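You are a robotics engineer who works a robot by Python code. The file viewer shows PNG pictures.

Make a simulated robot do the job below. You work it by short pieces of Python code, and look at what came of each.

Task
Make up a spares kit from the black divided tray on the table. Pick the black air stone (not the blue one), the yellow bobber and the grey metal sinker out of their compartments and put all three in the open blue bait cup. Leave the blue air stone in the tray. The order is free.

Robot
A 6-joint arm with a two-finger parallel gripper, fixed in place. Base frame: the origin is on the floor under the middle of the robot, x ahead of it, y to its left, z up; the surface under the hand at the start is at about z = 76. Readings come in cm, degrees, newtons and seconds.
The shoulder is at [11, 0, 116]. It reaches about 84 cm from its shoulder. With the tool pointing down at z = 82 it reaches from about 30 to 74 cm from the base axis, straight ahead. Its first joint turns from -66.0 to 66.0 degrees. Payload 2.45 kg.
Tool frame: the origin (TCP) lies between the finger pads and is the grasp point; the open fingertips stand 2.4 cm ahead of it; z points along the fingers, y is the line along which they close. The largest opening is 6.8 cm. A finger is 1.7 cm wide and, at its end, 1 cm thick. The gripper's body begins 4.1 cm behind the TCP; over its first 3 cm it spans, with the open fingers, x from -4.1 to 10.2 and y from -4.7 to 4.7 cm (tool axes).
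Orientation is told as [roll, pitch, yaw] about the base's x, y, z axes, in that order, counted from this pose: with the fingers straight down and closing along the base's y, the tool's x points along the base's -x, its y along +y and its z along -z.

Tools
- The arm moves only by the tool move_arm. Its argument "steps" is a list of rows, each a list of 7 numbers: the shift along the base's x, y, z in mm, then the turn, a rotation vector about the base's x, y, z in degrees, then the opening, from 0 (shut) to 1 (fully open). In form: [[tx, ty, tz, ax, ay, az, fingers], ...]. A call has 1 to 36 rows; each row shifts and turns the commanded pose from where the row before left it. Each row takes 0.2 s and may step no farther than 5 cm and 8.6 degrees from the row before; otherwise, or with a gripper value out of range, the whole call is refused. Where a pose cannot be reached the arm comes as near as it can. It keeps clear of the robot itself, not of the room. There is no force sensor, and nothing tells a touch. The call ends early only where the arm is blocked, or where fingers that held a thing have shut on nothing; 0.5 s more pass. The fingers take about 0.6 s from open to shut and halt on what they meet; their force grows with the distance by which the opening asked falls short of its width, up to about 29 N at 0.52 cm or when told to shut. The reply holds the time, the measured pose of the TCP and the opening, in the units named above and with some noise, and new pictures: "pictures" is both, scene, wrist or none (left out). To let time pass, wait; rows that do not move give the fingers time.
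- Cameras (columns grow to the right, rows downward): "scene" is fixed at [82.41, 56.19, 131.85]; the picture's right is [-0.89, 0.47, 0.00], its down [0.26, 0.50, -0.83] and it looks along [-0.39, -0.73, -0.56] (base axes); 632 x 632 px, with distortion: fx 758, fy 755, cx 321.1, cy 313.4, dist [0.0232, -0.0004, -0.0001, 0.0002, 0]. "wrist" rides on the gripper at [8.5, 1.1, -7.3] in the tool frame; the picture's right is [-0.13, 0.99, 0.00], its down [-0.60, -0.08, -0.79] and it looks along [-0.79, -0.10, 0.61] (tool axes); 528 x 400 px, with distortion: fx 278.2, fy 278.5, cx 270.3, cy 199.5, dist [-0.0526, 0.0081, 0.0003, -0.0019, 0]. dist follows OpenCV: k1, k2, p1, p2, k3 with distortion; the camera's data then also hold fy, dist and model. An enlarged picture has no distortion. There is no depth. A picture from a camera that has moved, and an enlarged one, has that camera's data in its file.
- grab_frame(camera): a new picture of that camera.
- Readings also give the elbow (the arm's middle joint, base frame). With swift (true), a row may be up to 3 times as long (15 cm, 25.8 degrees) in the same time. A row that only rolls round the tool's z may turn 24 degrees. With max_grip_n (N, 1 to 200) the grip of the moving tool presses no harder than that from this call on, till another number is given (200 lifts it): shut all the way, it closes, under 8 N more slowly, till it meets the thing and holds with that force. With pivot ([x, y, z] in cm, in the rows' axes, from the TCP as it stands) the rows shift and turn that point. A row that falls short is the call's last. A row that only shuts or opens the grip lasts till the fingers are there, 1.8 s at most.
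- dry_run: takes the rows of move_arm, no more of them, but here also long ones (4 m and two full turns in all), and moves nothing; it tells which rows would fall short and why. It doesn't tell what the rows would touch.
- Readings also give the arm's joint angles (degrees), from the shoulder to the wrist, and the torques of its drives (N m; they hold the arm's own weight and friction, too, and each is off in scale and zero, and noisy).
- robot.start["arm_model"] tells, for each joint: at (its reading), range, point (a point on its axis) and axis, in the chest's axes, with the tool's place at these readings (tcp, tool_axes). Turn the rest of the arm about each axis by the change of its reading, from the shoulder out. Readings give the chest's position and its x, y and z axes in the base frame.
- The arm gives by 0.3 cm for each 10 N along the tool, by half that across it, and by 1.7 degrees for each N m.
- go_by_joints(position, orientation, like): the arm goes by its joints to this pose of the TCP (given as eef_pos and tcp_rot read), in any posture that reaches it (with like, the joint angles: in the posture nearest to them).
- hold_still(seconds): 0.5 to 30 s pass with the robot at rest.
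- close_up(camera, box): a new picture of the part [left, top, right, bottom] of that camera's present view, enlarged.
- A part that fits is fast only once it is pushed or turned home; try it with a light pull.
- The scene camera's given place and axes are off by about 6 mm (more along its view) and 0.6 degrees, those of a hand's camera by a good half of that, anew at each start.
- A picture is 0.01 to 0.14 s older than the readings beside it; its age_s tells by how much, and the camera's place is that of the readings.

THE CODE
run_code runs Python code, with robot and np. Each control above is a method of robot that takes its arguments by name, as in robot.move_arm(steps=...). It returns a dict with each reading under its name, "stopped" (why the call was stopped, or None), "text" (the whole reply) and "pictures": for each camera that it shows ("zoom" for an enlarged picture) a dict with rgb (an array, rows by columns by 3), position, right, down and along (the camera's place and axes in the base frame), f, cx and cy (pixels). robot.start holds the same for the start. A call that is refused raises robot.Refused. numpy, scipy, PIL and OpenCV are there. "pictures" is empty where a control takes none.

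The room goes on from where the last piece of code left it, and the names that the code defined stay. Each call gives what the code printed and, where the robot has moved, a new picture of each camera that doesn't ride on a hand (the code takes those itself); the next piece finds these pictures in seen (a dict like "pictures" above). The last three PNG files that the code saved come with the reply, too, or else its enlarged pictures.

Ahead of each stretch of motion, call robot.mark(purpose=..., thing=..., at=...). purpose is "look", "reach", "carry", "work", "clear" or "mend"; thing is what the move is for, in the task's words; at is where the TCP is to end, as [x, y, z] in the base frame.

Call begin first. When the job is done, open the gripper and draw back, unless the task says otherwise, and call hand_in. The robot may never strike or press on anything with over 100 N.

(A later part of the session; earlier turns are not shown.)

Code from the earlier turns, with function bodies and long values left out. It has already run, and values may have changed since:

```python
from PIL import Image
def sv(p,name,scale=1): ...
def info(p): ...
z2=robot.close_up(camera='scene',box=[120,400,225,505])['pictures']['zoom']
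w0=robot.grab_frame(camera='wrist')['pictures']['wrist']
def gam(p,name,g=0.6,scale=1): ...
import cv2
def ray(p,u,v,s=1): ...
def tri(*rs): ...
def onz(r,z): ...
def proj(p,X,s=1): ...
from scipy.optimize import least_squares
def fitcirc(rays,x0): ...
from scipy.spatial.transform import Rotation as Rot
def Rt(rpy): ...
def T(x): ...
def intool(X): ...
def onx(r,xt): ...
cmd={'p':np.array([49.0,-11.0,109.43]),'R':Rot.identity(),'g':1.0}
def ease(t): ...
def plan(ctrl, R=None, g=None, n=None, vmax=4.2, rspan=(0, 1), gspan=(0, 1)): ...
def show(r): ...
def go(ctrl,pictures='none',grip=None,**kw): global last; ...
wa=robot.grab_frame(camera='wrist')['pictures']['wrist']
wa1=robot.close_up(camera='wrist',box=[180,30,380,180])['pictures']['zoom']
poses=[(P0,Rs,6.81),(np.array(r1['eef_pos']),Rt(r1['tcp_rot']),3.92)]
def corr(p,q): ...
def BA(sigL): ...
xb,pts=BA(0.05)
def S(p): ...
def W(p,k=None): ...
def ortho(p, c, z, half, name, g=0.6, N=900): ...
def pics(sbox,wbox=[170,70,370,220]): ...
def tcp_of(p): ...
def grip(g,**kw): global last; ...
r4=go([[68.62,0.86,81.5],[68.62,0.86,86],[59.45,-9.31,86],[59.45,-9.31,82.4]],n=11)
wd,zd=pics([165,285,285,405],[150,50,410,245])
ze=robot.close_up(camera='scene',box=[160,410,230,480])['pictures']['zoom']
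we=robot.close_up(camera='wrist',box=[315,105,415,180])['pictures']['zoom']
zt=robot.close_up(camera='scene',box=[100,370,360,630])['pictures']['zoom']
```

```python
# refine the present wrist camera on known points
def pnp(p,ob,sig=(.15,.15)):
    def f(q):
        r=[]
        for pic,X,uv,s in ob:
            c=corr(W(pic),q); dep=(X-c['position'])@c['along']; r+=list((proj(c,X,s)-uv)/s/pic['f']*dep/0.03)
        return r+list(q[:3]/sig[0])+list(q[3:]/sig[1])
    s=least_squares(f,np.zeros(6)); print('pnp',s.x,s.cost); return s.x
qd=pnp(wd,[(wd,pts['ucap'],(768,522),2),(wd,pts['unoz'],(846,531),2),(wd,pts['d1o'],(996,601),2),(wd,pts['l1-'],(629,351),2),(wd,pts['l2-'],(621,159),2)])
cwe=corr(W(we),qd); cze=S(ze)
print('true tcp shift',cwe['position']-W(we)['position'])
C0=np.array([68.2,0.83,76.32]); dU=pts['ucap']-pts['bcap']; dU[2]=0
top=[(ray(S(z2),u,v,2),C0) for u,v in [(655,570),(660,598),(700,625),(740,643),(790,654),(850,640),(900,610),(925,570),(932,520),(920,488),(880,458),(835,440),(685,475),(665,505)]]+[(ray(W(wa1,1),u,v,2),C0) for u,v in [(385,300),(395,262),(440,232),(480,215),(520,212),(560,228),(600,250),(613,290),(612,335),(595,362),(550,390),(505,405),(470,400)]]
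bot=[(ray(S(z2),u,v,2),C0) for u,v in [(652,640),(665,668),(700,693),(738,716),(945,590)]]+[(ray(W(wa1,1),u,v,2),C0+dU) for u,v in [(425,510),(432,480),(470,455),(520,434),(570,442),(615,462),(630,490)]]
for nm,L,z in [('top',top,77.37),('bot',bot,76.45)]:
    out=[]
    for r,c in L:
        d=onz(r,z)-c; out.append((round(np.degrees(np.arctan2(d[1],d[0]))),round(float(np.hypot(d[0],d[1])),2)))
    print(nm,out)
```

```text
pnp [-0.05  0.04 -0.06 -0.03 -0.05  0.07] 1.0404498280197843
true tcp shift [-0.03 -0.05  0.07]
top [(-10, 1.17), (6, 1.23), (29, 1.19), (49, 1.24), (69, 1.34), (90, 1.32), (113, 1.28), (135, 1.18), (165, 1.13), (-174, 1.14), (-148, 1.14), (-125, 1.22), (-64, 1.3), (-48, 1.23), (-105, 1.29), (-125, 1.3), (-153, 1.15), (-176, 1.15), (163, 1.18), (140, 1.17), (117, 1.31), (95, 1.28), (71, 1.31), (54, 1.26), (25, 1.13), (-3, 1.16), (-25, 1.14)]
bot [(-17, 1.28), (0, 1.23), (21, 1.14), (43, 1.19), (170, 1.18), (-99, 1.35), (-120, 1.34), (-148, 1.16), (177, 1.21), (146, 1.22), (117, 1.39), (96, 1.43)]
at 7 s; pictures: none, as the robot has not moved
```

```python
th=np.radians(np.arange(0,360,2.))
fold=np.degrees(np.arccos(np.abs(np.cos(th))))
rr=np.interp(fold,[0,12,28,45,58,68,80,90],[1.17,1.15,1.13,1.2,1.29,1.32,1.31,1.3])
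def ring(r,z,c=(0,0)): return np.stack([c[0]+r*np.cos(th),c[1]+r*np.sin(th),np.full_like(th,z)],1)
capc=(pts['bcap']-C0)[:2]; nozc=(pts['bnoz']-C0)[:2]
M={'top':ring(rr,1.05),'bot':ring(rr+.07,.13),'base':ring(rr-.04,0),'cap0':ring(.59,1.15,capc),'cap1':ring(.57,1.78,capc),'noz0':ring(.18,1.12,nozc),'noz1':ring(.19,1.92,nozc)}
def place(q,P): return Rot.from_rotvec(q[3:]).apply(P)+q[:3]
ed=[(cze,1.5,'top',[(358,597),(400,567),(470,527),(540,495),(668,452),(385,601)]),
    (cze,1.5,'bot',[(307,502),(335,472),(400,436),(480,396),(560,364),(620,347),(640,346)]),
    (cze,1.5,'noz0',[(410,597),(430,585),(455,580)]),
    (cwe,2,'base',[(664,256),(685,310),(700,370),(695,410),(660,440),(385,290),(410,355),(440,400),(500,437)]),
    (cwe,2,'bot',[(692,254),(715,315),(728,370),(720,412),(670,450),(610,476)]),
    (cwe,2,'top',[(792,245),(798,310),(768,375)])]
def f(q):
    r=[]
    for c,s,k,L in ed:
        P=place(q,M[k])
        for uv in L:
            o,d=ray(c,*uv,s); r.append(np.linalg.norm(np.cross(P-o,d),axis=1).min())
    return r
best=None
for yaw in (-110,-90,-70,-50):
  for tilt in (-120,-140):
    q0=np.r_[67.5,1.8,78,(Rot.from_euler('x',tilt,degrees=True)*Rot.from_euler('z',yaw,degrees=True)).as_rotvec()]
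    s=least_squares(f,q0,diff_step=1e-4)
    if best is None or s.cost<best.cost: best=s
qs=best.x; print(best.cost,np.array(f(qs)).max(),qs,'axes',Rot.from_rotvec(qs[3:]).as_matrix())
for k in M:
    P=place(qs,M[k]); print(k,'c',P.mean(0),'min',P.min(0),'max',P.max(0))
def overlay(c,s,curves,name,g=.55):
    im=np.array(Image.fromarray((255*(c['rgb']/255.)**g).astype(np.uint8)).resize((int(c['rgb'].shape[1]*s),int(c['rgb'].shape[0]*s)),Image.LANCZOS))
    for P in curves:
        for u,v in proj(c,P,s).T: cv2.circle(im,(int(round(u)),int(round(v))),1,(255,0,0),-1)
    Image.fromarray(im).save(name)
cur=[place(qs,M[k]) for k in M]
overlay(cze,1.5,cur,'ze.png'); overlay(cwe,2,cur,'we.png')
def views(cur,name,extra=[]):
    im=np.full((900,1500,3),255,np.uint8); cols=[(0,0,0),(0,120,0),(0,200,0),(255,0,0),(255,100,0),(0,0,255),(0,150,255)]+[(150,0,150)]*30
    A=lambda P:(int((P[1]+3)*90)+20,int((74-P[0])*90)+20); B=lambda P:(int((P[1]+3)*90)+780,int((80.5-P[2])*90)+20); Cc=lambda P:(int((P[0]-66)*90)+780,int((80.5-P[2])*90)+460)
    cv2.rectangle(im,A([66.15,-2.6]),A([73.3,4.42]),(128,128,128),2); cv2.rectangle(im,B([0,-2.6,79.2]),B([0,4.42,76.32]),(128,128,128),2); cv2.rectangle(im,Cc([66.15,0,79.2]),Cc([73.3,0,76.32]),(128,128,128),2)
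    for P,c in zip(cur+[M['bot']+C0+dU]+extra,cols):
        for p in P:
            for F in (A,B,Cc): cv2.circle(im,F(p),1,c,-1)
    Image.fromarray(im).save(name)
views(cur,'v.png')
```

```text
0.02944888909520155 0.10264817890050681 [67.41  1.4  78.23 -2.09 -0.83 -0.34] axes [[ 0.74  0.67 -0.05]
 [ 0.44 -0.43  0.79]
 [ 0.5  -0.61 -0.61]]
top c [67.36  2.23 77.58] min [66.12  1.45 76.57] max [68.59  3.   78.59]
bot c [67.41  1.5  78.15] min [66.1   0.69 77.08] max [68.71  2.31 79.21]
base c [67.41  1.4  78.23] min [66.21  0.65 77.25] max [68.61  2.15 79.21]
cap0 c [66.84  2.62 77.97] min [66.25  2.25 77.5 ] max [67.43  2.98 78.43]
cap1 c [66.81  3.11 77.58] min [66.24  2.76 77.13] max [67.38  3.46 78.03]
noz0 c [68.07  2.09 77.24] min [67.89  1.98 77.1 ] max [68.25  2.2  77.38]
noz1 c [68.02  2.72 76.75] min [67.83  2.61 76.6 ] max [68.21  2.84 76.9 ]
at 7 s; pictures: ze.png, we.png, v.png
```

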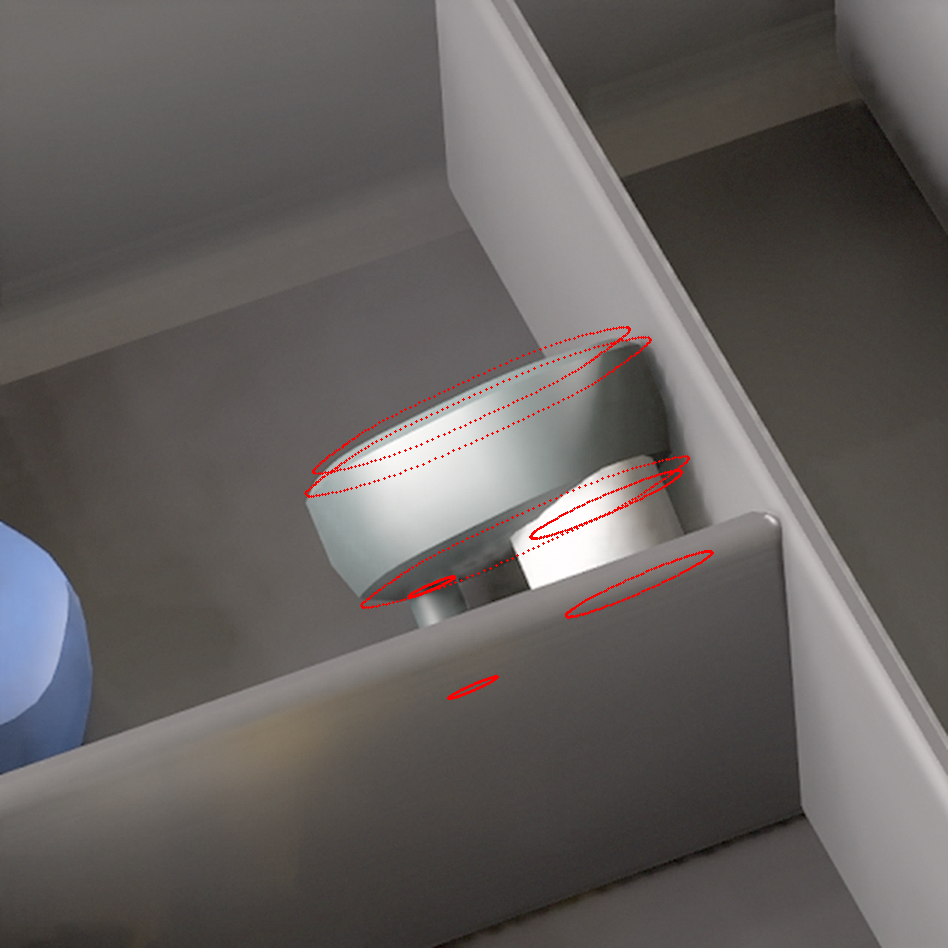

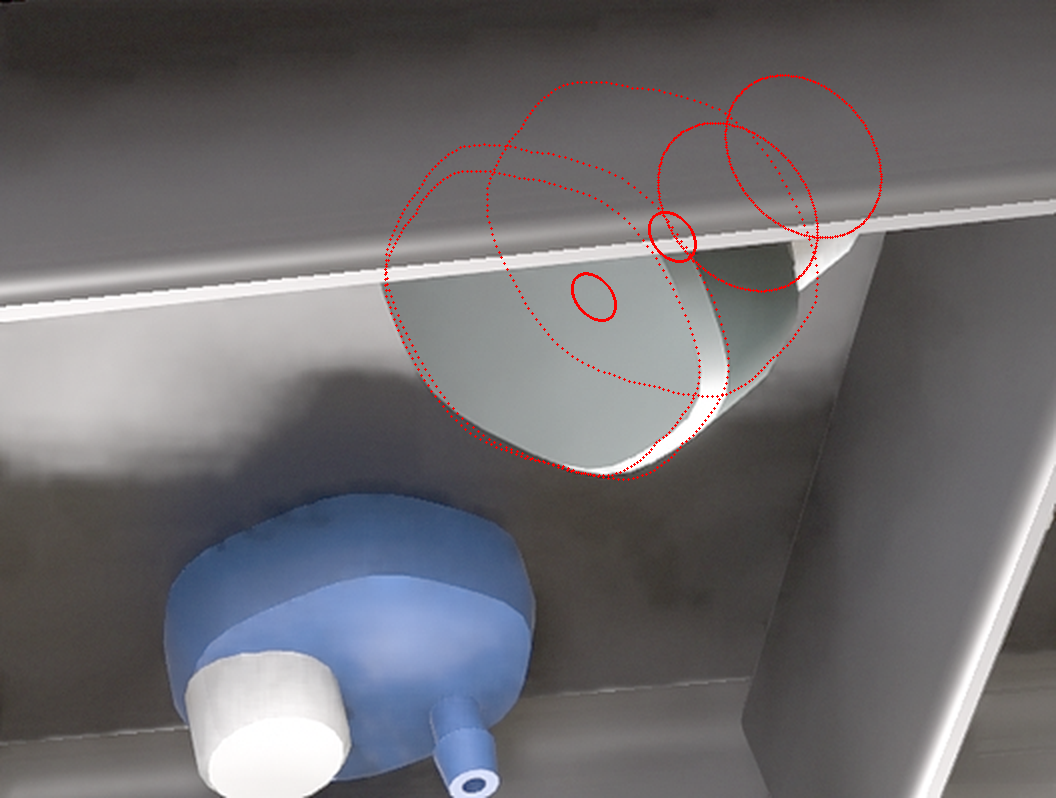

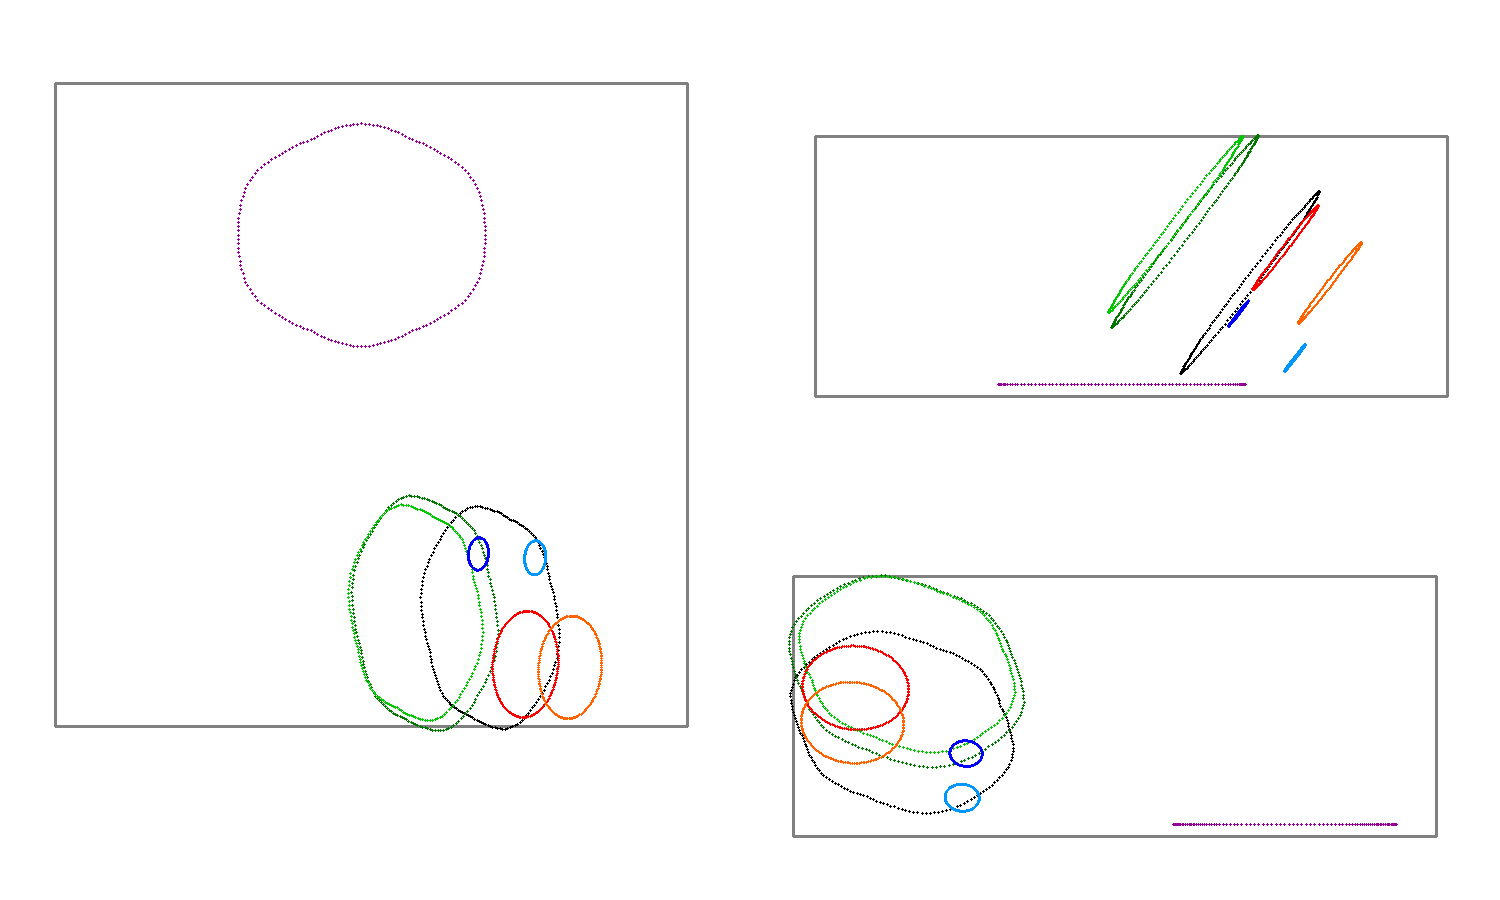

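```python
def AX(p): return np.array([p['right'],p['down'],p['along']]).T
mounts=[]
for k,p in [(0,w0),(1,wa)]:
    c=W(p,k); P,R,_=poses[k]; mounts.append((AX(c).T@(P-c['position']),AX(c).T@R))
mt=(mounts[0][0]+mounts[1][0])/2; print(mounts[0][0],mounts[1][0])
def tcp_pts(c): return c['position']+AX(c)@mt
now=tcp_pts(cwe); off=cmd['p']-now; print(now,off)
robot.mark(purpose='mend',thing='black air stone',at=[68.35,1.05,79.0])
r5=go([np.array([67.8,0.6,86.2])+off,np.array([68.35,1.25,82.8])+off],R=Rot.identity(),g=0.57,gspan=(0,0.6),n=6)
wf=robot.close_up(camera='wrist',box=[170,60,370,210])['pictures']['zoom']; gam(wf,'w.png',0.6,2)
zg=robot.close_up(camera='scene',box=[130,385,235,490])['pictures']['zoom']; gam(zg,'s.png',0.6,1.5)
```

```text
[ 0.08 -0.11 11.18] [ 0.06 -0.03 11.08]
[63.42 -4.52 86.03] [-0.02  0.05 -0.12]
{'stopped': None, 'time': 8.9, 'eef_pos': [68.52, 1.19, 82.8], 'tcp_rot': [-0.1, -0.2, 0.1], 'width': 3.92, 'joint torques': [-0.23, -12.75, 0.12, -3.54, 0.1, -0.06, 0.07]}
at 9 s; pictures: scene, w.png, s.png
```

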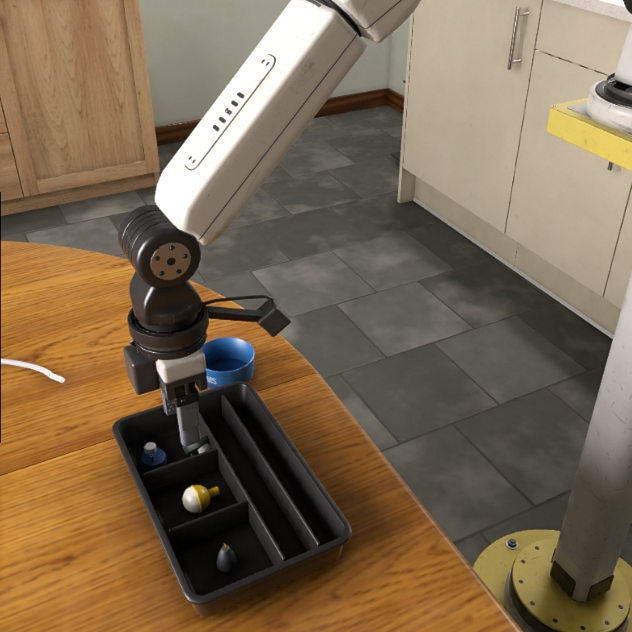

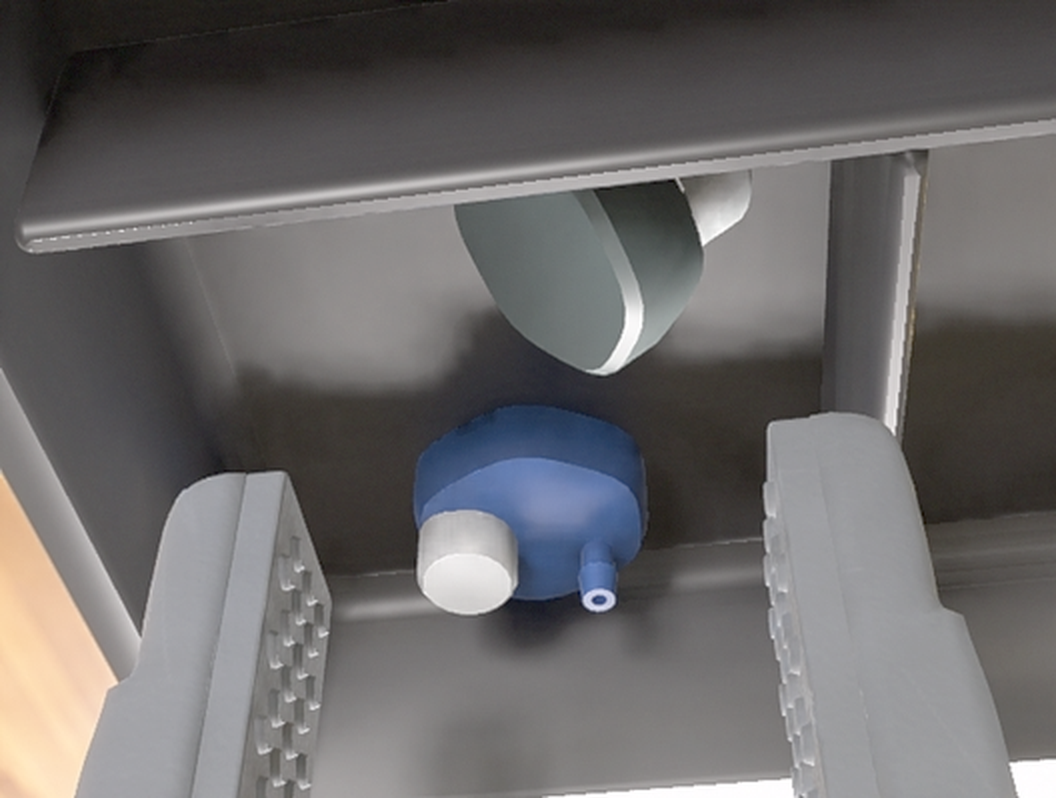

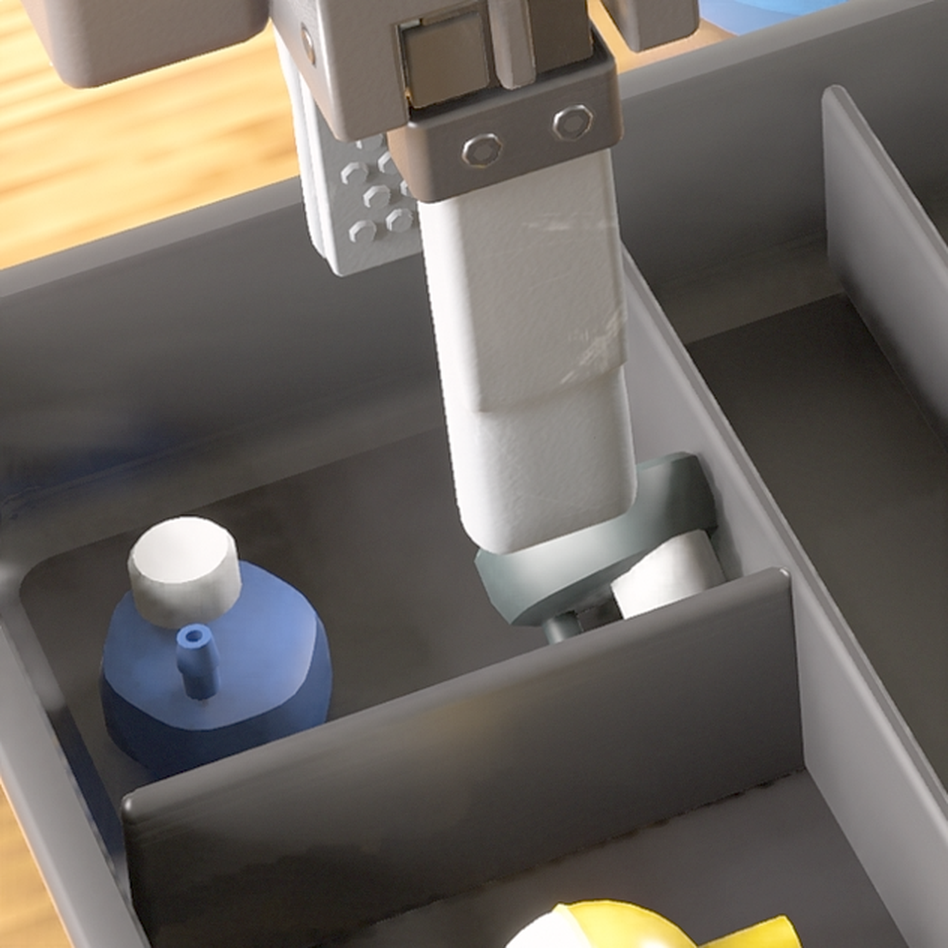

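```python
qf=pnp(wf,[(wf,pts['ucap'],(468,583),2),(wf,pts['unoz'],(598,599),2),(wf,pts['d1i'],(914,165),2),(wf,pts['l1-'],(28,243),2)],sig=(.2,.1))
cwf=corr(W(wf),qf); now=tcp_pts(cwf); print('tcp',now,'cmd',cmd['p'])
print('corner',tri(ray(S(zg),338,277,1.5),ray(cwf,331,597,2)))
print('near corners',onz(ray(cwf,287,472,2),now[2]-2.38),onz(ray(cwf,767,422,2),now[2]-2.38))
ed+=[(cwf,2,'base',[(573,193),(605,245),(624,295),(621,335),(456,212),(470,260),(505,317),(550,350)]),(cwf,2,'bot',[(594,191),(625,245),(644,300),(638,342),(604,376)]),(cwf,2,'top',[(676,181),(696,225),(703,262),(690,297)]),(cwf,2,'cap1',[(752,180),(750,205),(738,223)])]
def f2(q):
    low=min(place(q,M[k])[:,2].min() for k in M)
    return f(q)+[2*(low-76.4)]
s=least_squares(f2,qs,diff_step=1e-4); qs=s.x; print(s.cost,np.abs(s.fun).max(),qs,Rot.from_rotvec(qs[3:]).as_matrix())
for k in M:
    P=place(qs,M[k]); print(k,'c',P.mean(0),'min',P.min(0),'max',P.max(0))
cur=[place(qs,M[k]) for k in M]
overlay(cwf,2,cur,'we.png'); overlay(cze,1.5,cur,'ze.png'); views(cur,'v.png')
```

```text
pnp [ 0.02 -0.01 -0.14 -0.    0.01 -0.03] 1.670070565263318
tcp [68.4   1.26 82.84] cmd [68.33  1.3  82.68]
corner (array([69.26, -0.8 , 80.39]), [0.03, 0.03])
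near corners [67.61 -0.76 80.46] [67.6   3.26 80.46]
0.0733124765679742 0.11773130586321605 [67.41  1.36 78.17 -2.17 -0.62 -0.24] [[ 0.86  0.51 -0.05]
 [ 0.35 -0.52  0.78]
 [ 0.37 -0.69 -0.62]]
top c [67.37  2.18 77.52] min [66.2   1.38 76.49] max [68.53  2.99 78.55]
bot c [67.41  1.46 78.09] min [66.18  0.61 77.01] max [68.64  2.32 79.17]
base c [67.41  1.36 78.17] min [66.29  0.58 77.18] max [68.54  2.15 79.17]
cap0 c [66.97  2.64 77.97] min [66.38  2.27 77.5 ] max [67.56  3.01 78.43]
cap1 c [66.94  3.13 77.57] min [66.37  2.78 77.13] max [67.51  3.49 78.02]
noz0 c [67.99  1.96 77.08] min [67.81  1.85 76.94] max [68.17  2.07 77.22]
noz1 c [67.96  2.58 76.58] min [67.77  2.46 76.43] max [68.15  2.7  76.73]
at 9 s; pictures: we.png, ze.png, v.png
```

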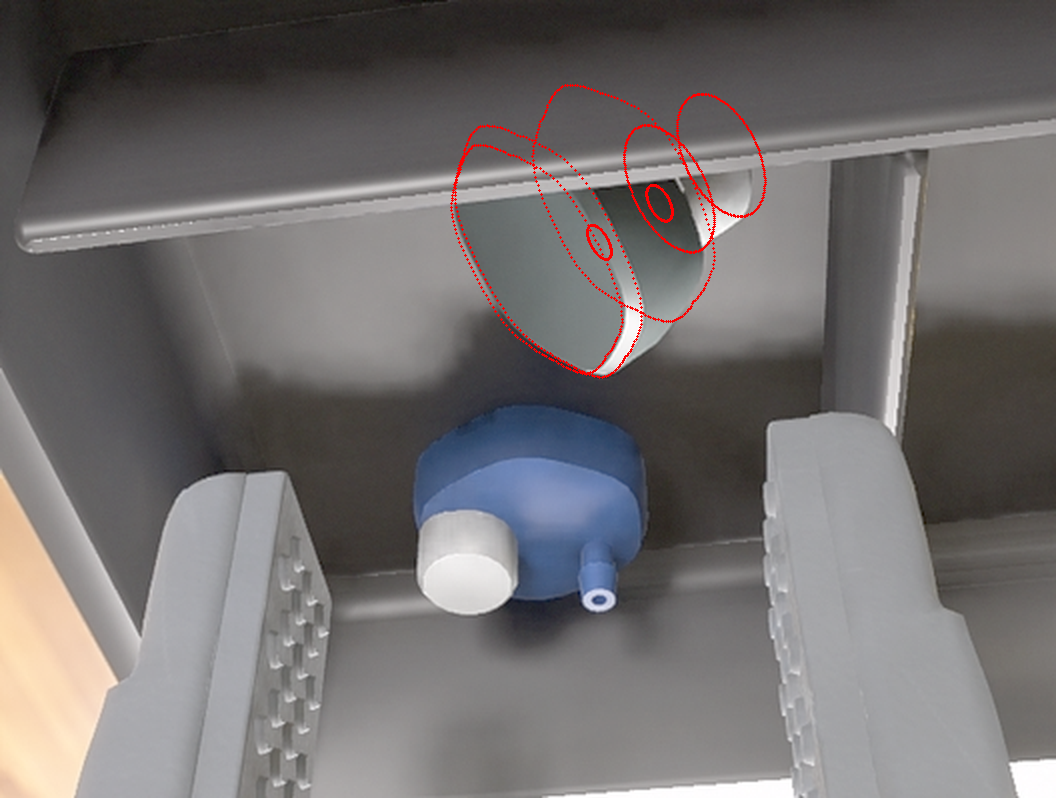

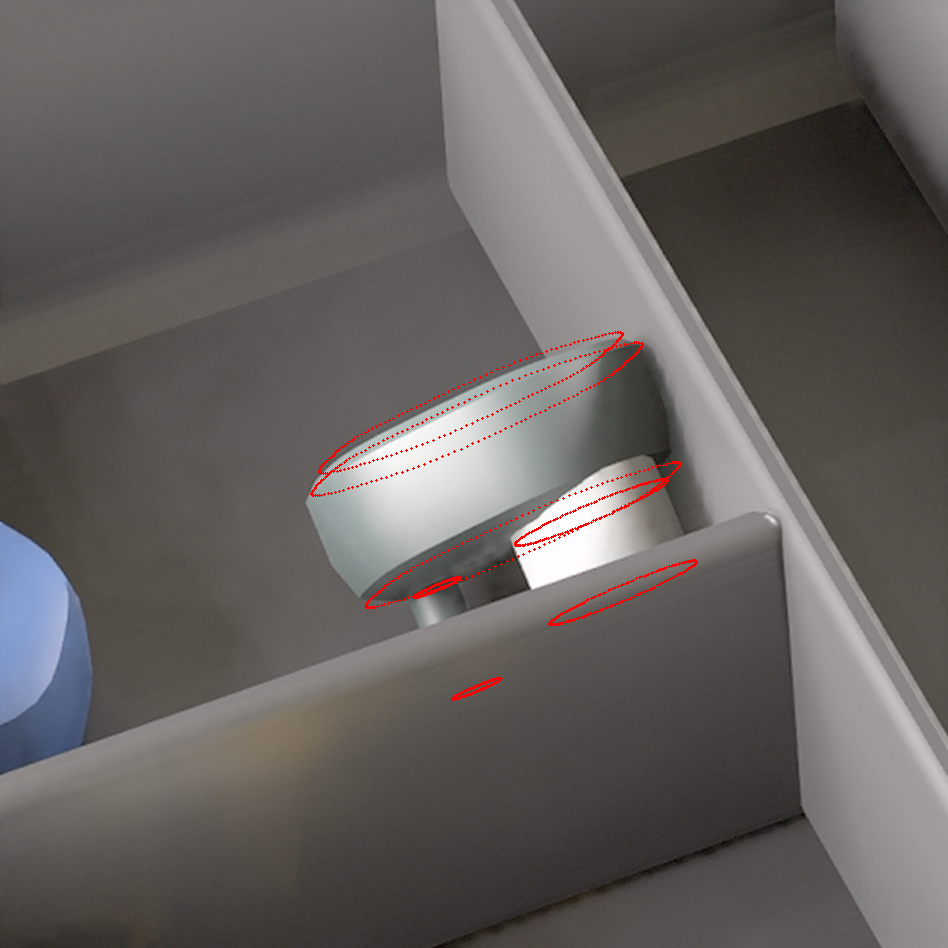

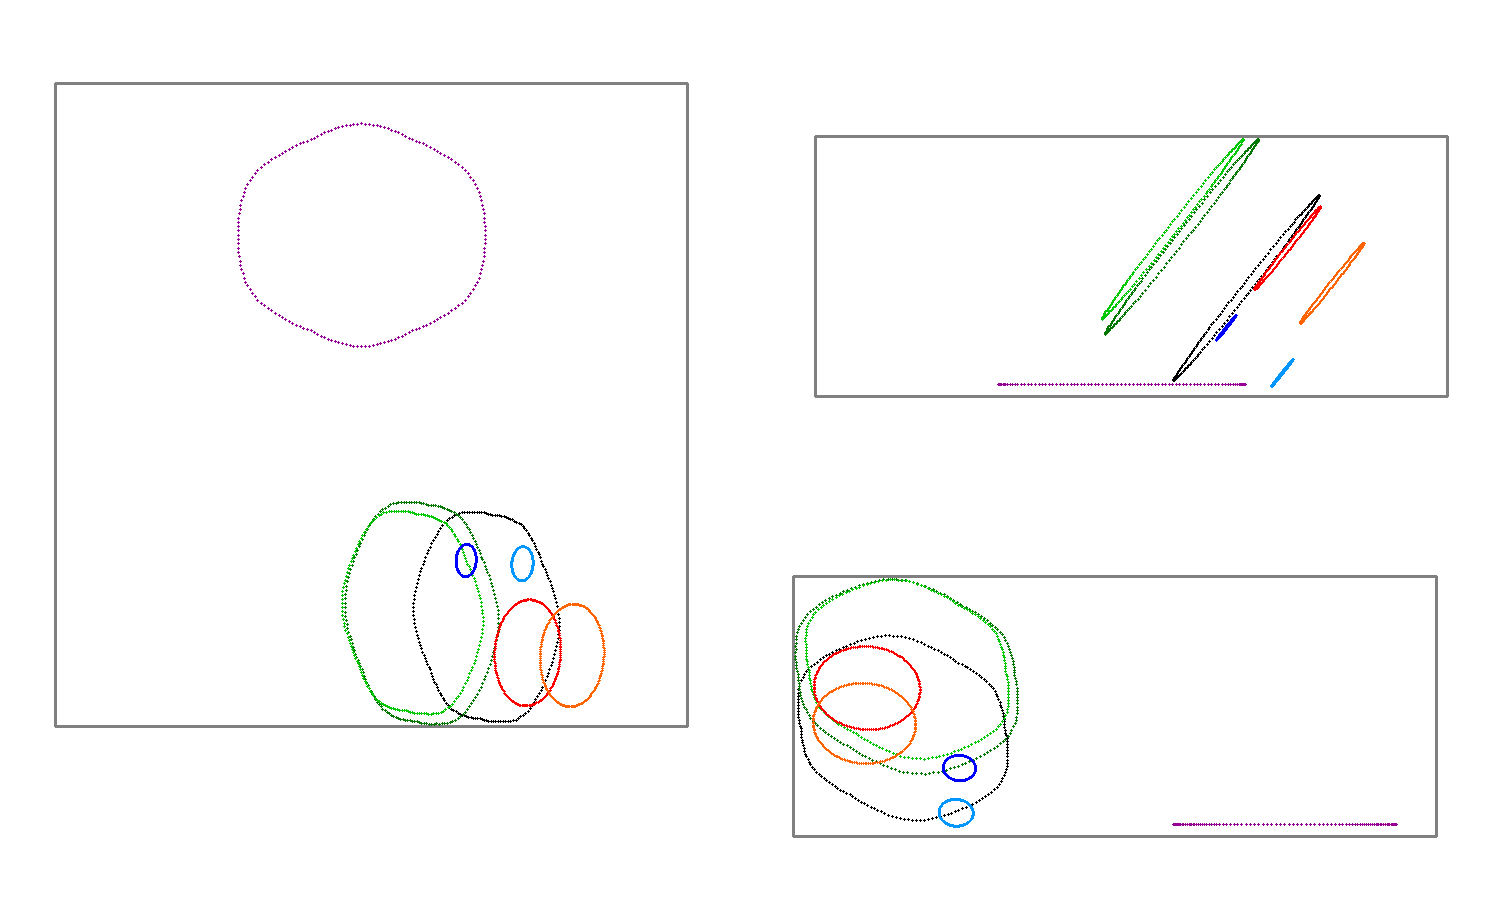

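```python
off=cmd['p']-now
r6=go([np.array([68.4,1.2,80.6])+off,np.array([68.4,1.0,78.92])+off],n=6)
wg,zh=pics([130,395,235,500],[170,100,370,250])
```

```text
{'stopped': None, 'time': 10.4, 'eef_pos': [68.37, 1.01, 78.87], 'tcp_rot': [-0.1, -0.2, 0.1], 'width': 3.9, 'joint torques': [0.12, -12.2, 0.08, -3.04, 0.13, -0.28, 0.01]}
at 10 s; pictures: scene, w.png, s.png
```

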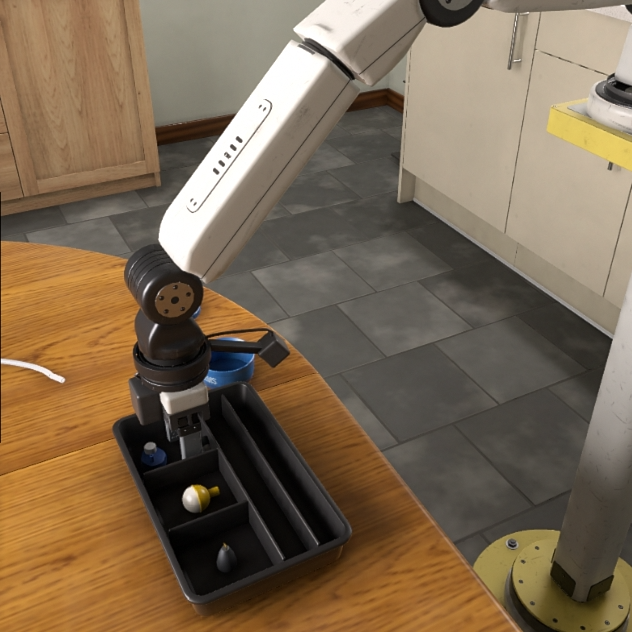

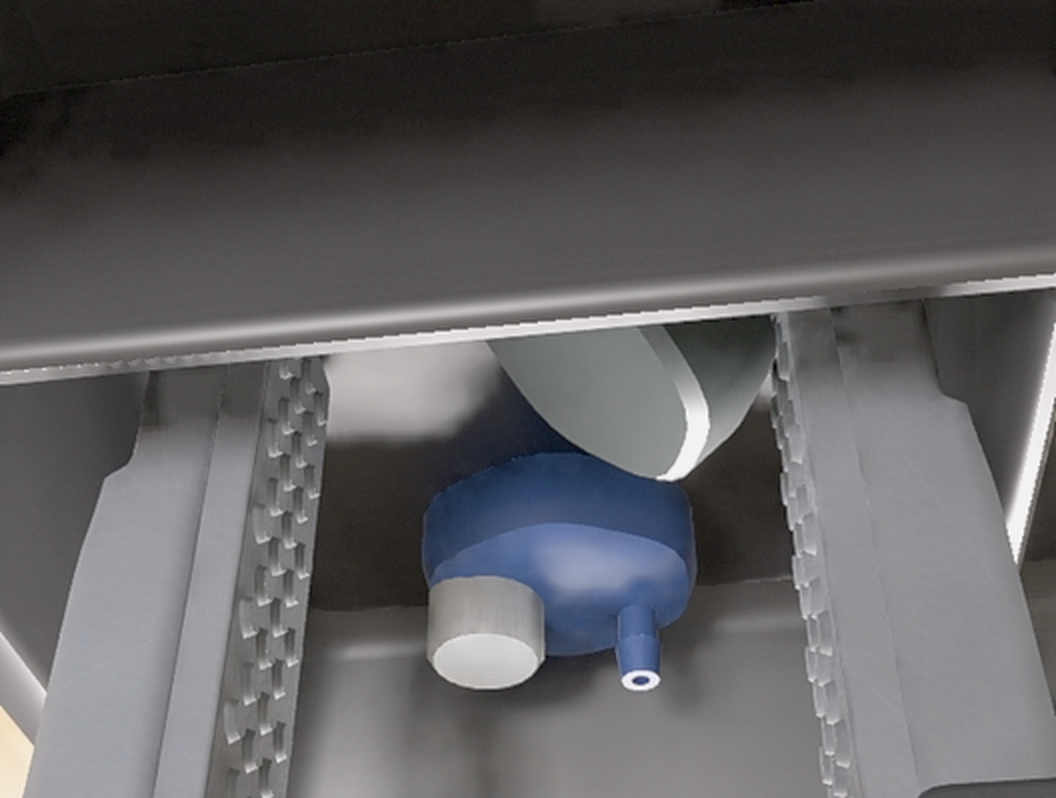

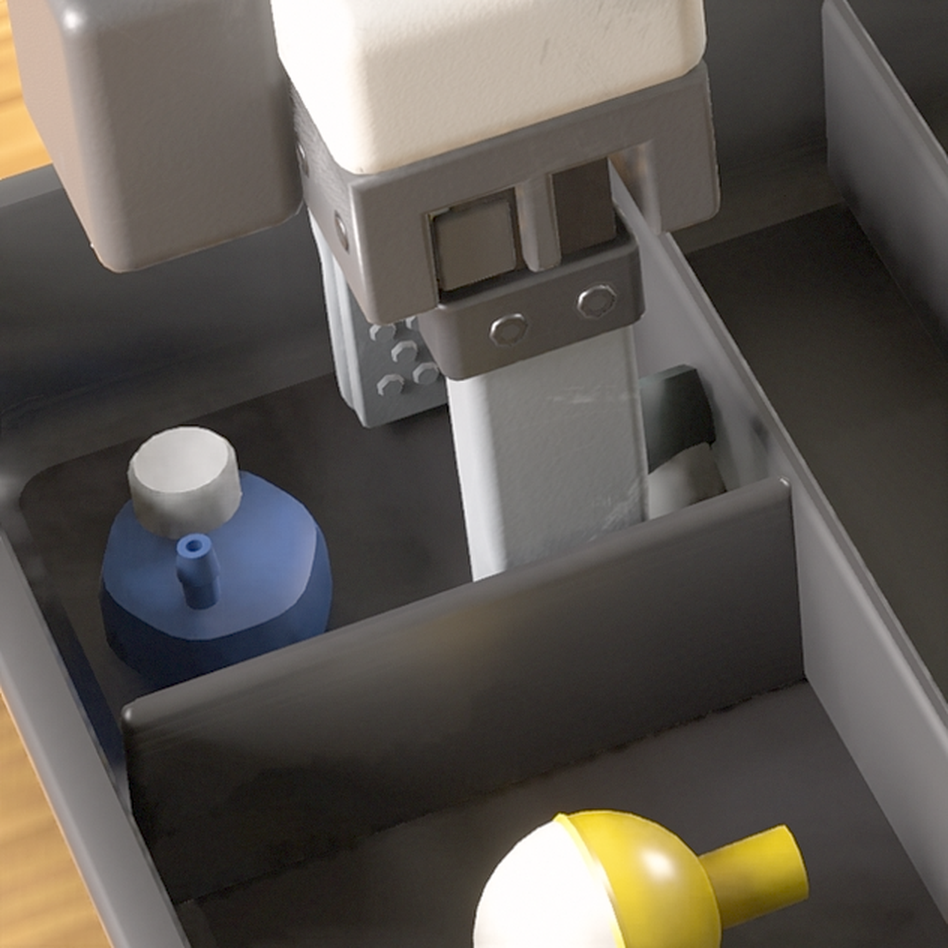

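```python
r7=go([cmd['p']+[0,0,0.1]],g=0.36,n=4,grip=8)
wh,zi=pics([130,395,235,500],[170,100,370,250])
```

```text
{'stopped': None, 'time': 11.4, 'eef_pos': [68.37, 1.03, 78.88], 'tcp_rot': [0.0, -0.1, 0.1], 'width': 2.49, 'joint torques': [0.2, -13.12, 0.13, -3.58, 0.02, 0.03, 0.04]}
at 11 s; pictures: scene, w.png, s.png
```

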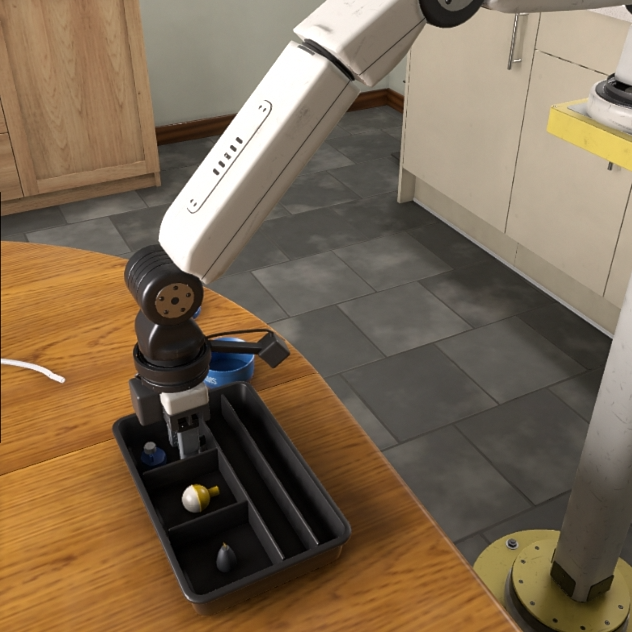

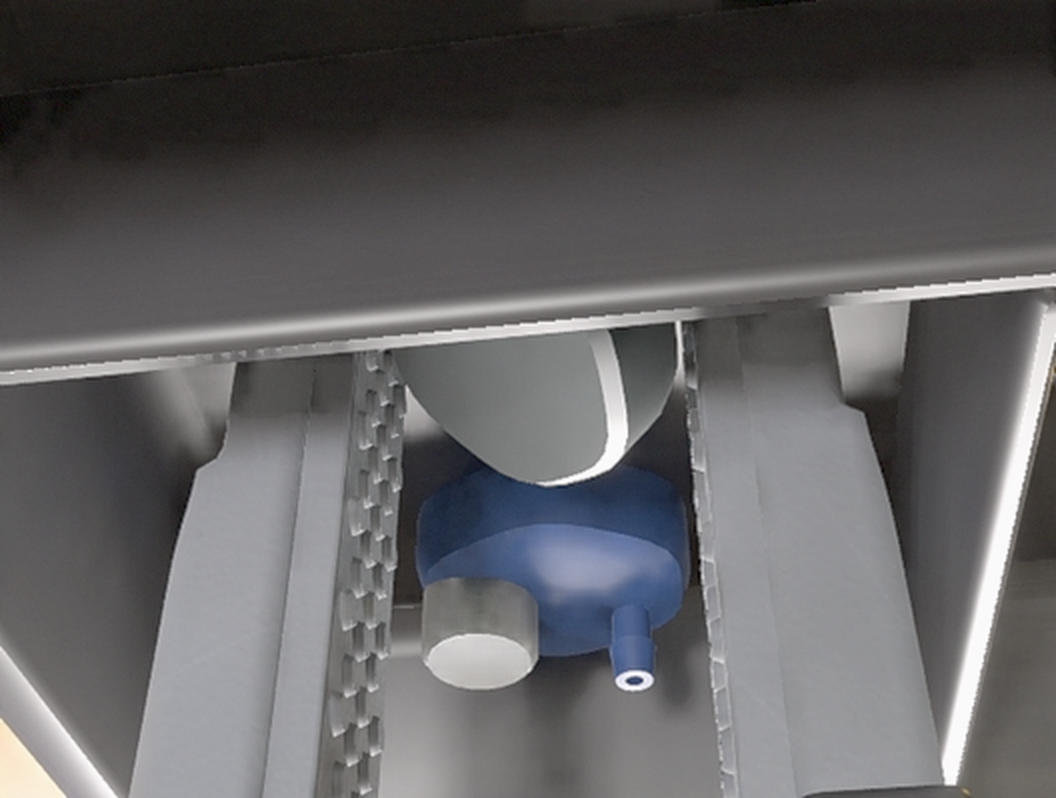

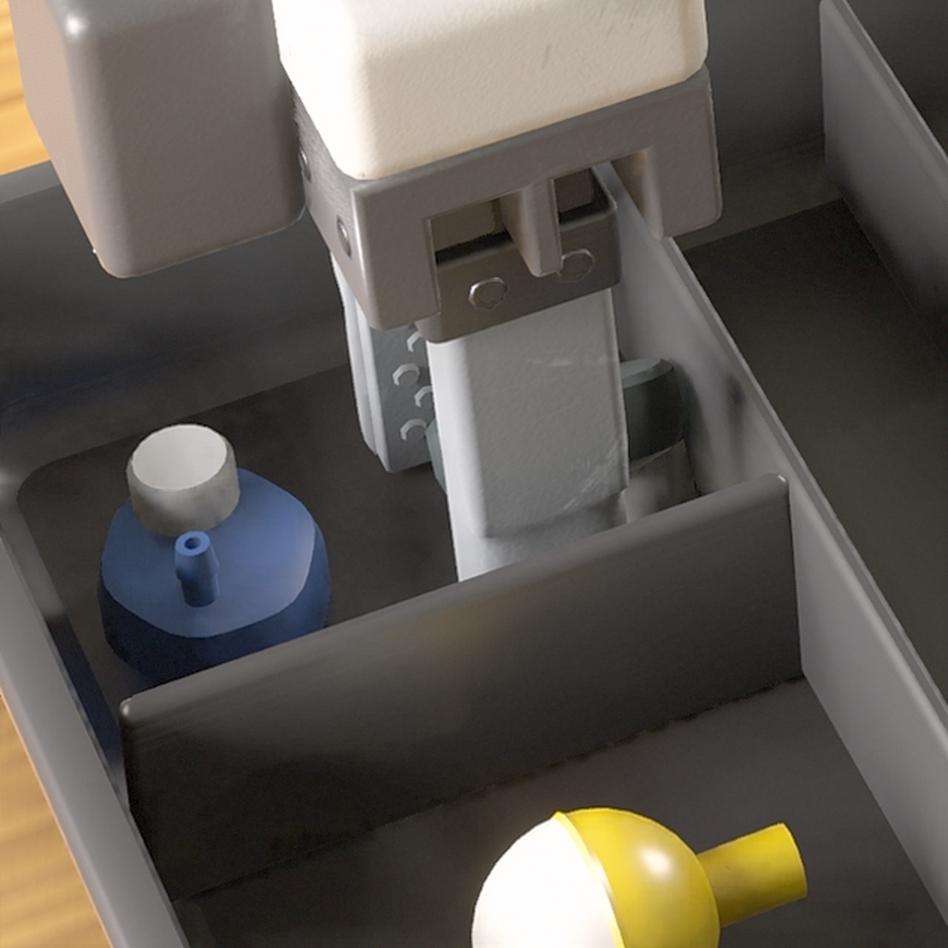

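```python
M={'top':ring(rr,.92),'bot':ring(rr+.07,.11),'base':ring(rr-.04,0),'cap0':ring(.59,1.03,capc),'cap1':ring(.57,1.66,capc),'noz0':ring(.18,1.0,nozc),'noz1':ring(.19,1.8,nozc)}
s=least_squares(f,qs,diff_step=1e-4); print('old refit',s.cost,s.x,min(place(s.x,M[k])[:,2].min() for k in M)); qs=s.x
dT=np.array([0,-0.04,0])
qh=pnp(wh,[(wh,pts['ucap']+dT,(479,660),2),(wh,pts['unoz']+dT,(634,680),2)],sig=(.15,.1))
cwh=corr(W(wh),qh); print(tcp_pts(cwh),cmd['p']-off, onz(ray(S(zi),390,473,1.5),76.6))
czi=S(zi)
ed=[(cwh,2,'base',[(590,331),(600,385),(605,440),(595,468),(550,483),(400,370),(420,408),(460,445),(505,474)]),(cwh,2,'bot',[(610,330),(622,385),(627,440),(610,470),(560,487)]),(cwh,2,'top',[(675,325),(677,360),(668,400)]),
(czi,1.5,'bot',[(626,392),(655,377),(673,368),(426,432)]),(czi,1.5,'base',[(625,363),(660,360)]),(czi,1.5,'top',[(632,466),(660,452),(685,437)])]
s=least_squares(lambda q:f(q)+[min(place(q,M[k])[:,2].min() for k in M)-76.5],qs+[0.2,-.8,0,0,0,0],diff_step=1e-4); q2=s.x; print(s.cost,np.abs(s.fun).max(),q2,Rot.from_rotvec(q2[3:]).as_matrix())
for k in M:
    P=place(q2,M[k]); print(k,'c',P.mean(0),'min',P.min(0),'max',P.max(0))
cur=[place(q2,M[k]) for k in M]
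def fingers(p,w,R=Rot.identity()):
    out=[]
    for sg in (-1,1):
        c=[np.array([x,sg*y,z]) for x in (-.85,.85) for y in (w/2,w/2+1) for z in (-2.38,0)]
        out.append(R.apply(np.concatenate([np.linspace(a,b,25) for a in c for b in c if (a!=b).sum()==1]))+p)
    return out
overlay(cwh,2,cur,'we.png'); overlay(czi,1.5,cur,'ze.png'); views(cur,'v.png',fingers(cmd['p']-off,2.49))
```

```text
old refit 0.01922304539237779 [67.44  1.4  78.13 -2.16 -0.62 -0.23] 76.46454790527388
pnp [ 0.08 -0.09 -0.03  0.01  0.01 -0.  ] 0.5205273336212901
[68.44  0.99 78.88] [68.4   1.   79.02] [69.28 -0.22 76.6 ]
0.04384967550205799 0.11950540263126638 [67.6   0.73 77.96 -2.21 -0.99 -0.56] [[ 0.63  0.77  0.12]
 [ 0.5  -0.51  0.7 ]
 [ 0.6  -0.38 -0.7 ]]
top c [67.71  1.37 77.32] min [66.44  0.47 76.48] max [68.98  2.27 78.15]
bot c [67.61  0.8  77.89] min [66.27 -0.14 77.  ] max [68.95  1.75 78.77]
base c [67.6   0.73 77.96] min [66.37 -0.14 77.15] max [68.83  1.6  78.77]
cap0 c [67.13  1.82 77.51] min [66.55  1.4  77.09] max [67.72  2.24 77.93]
cap1 c [67.21  2.26 77.07] min [66.64  1.86 76.67] max [67.77  2.67 77.48]
noz0 c [68.47  1.2  77.15] min [68.29  1.07 77.03] max [68.65  1.33 77.28]
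noz1 c [68.56  1.76 76.59] min [68.38  1.62 76.46] max [68.75  1.89 76.73]
at 11 s; pictures: we.png, ze.png, v.png
```

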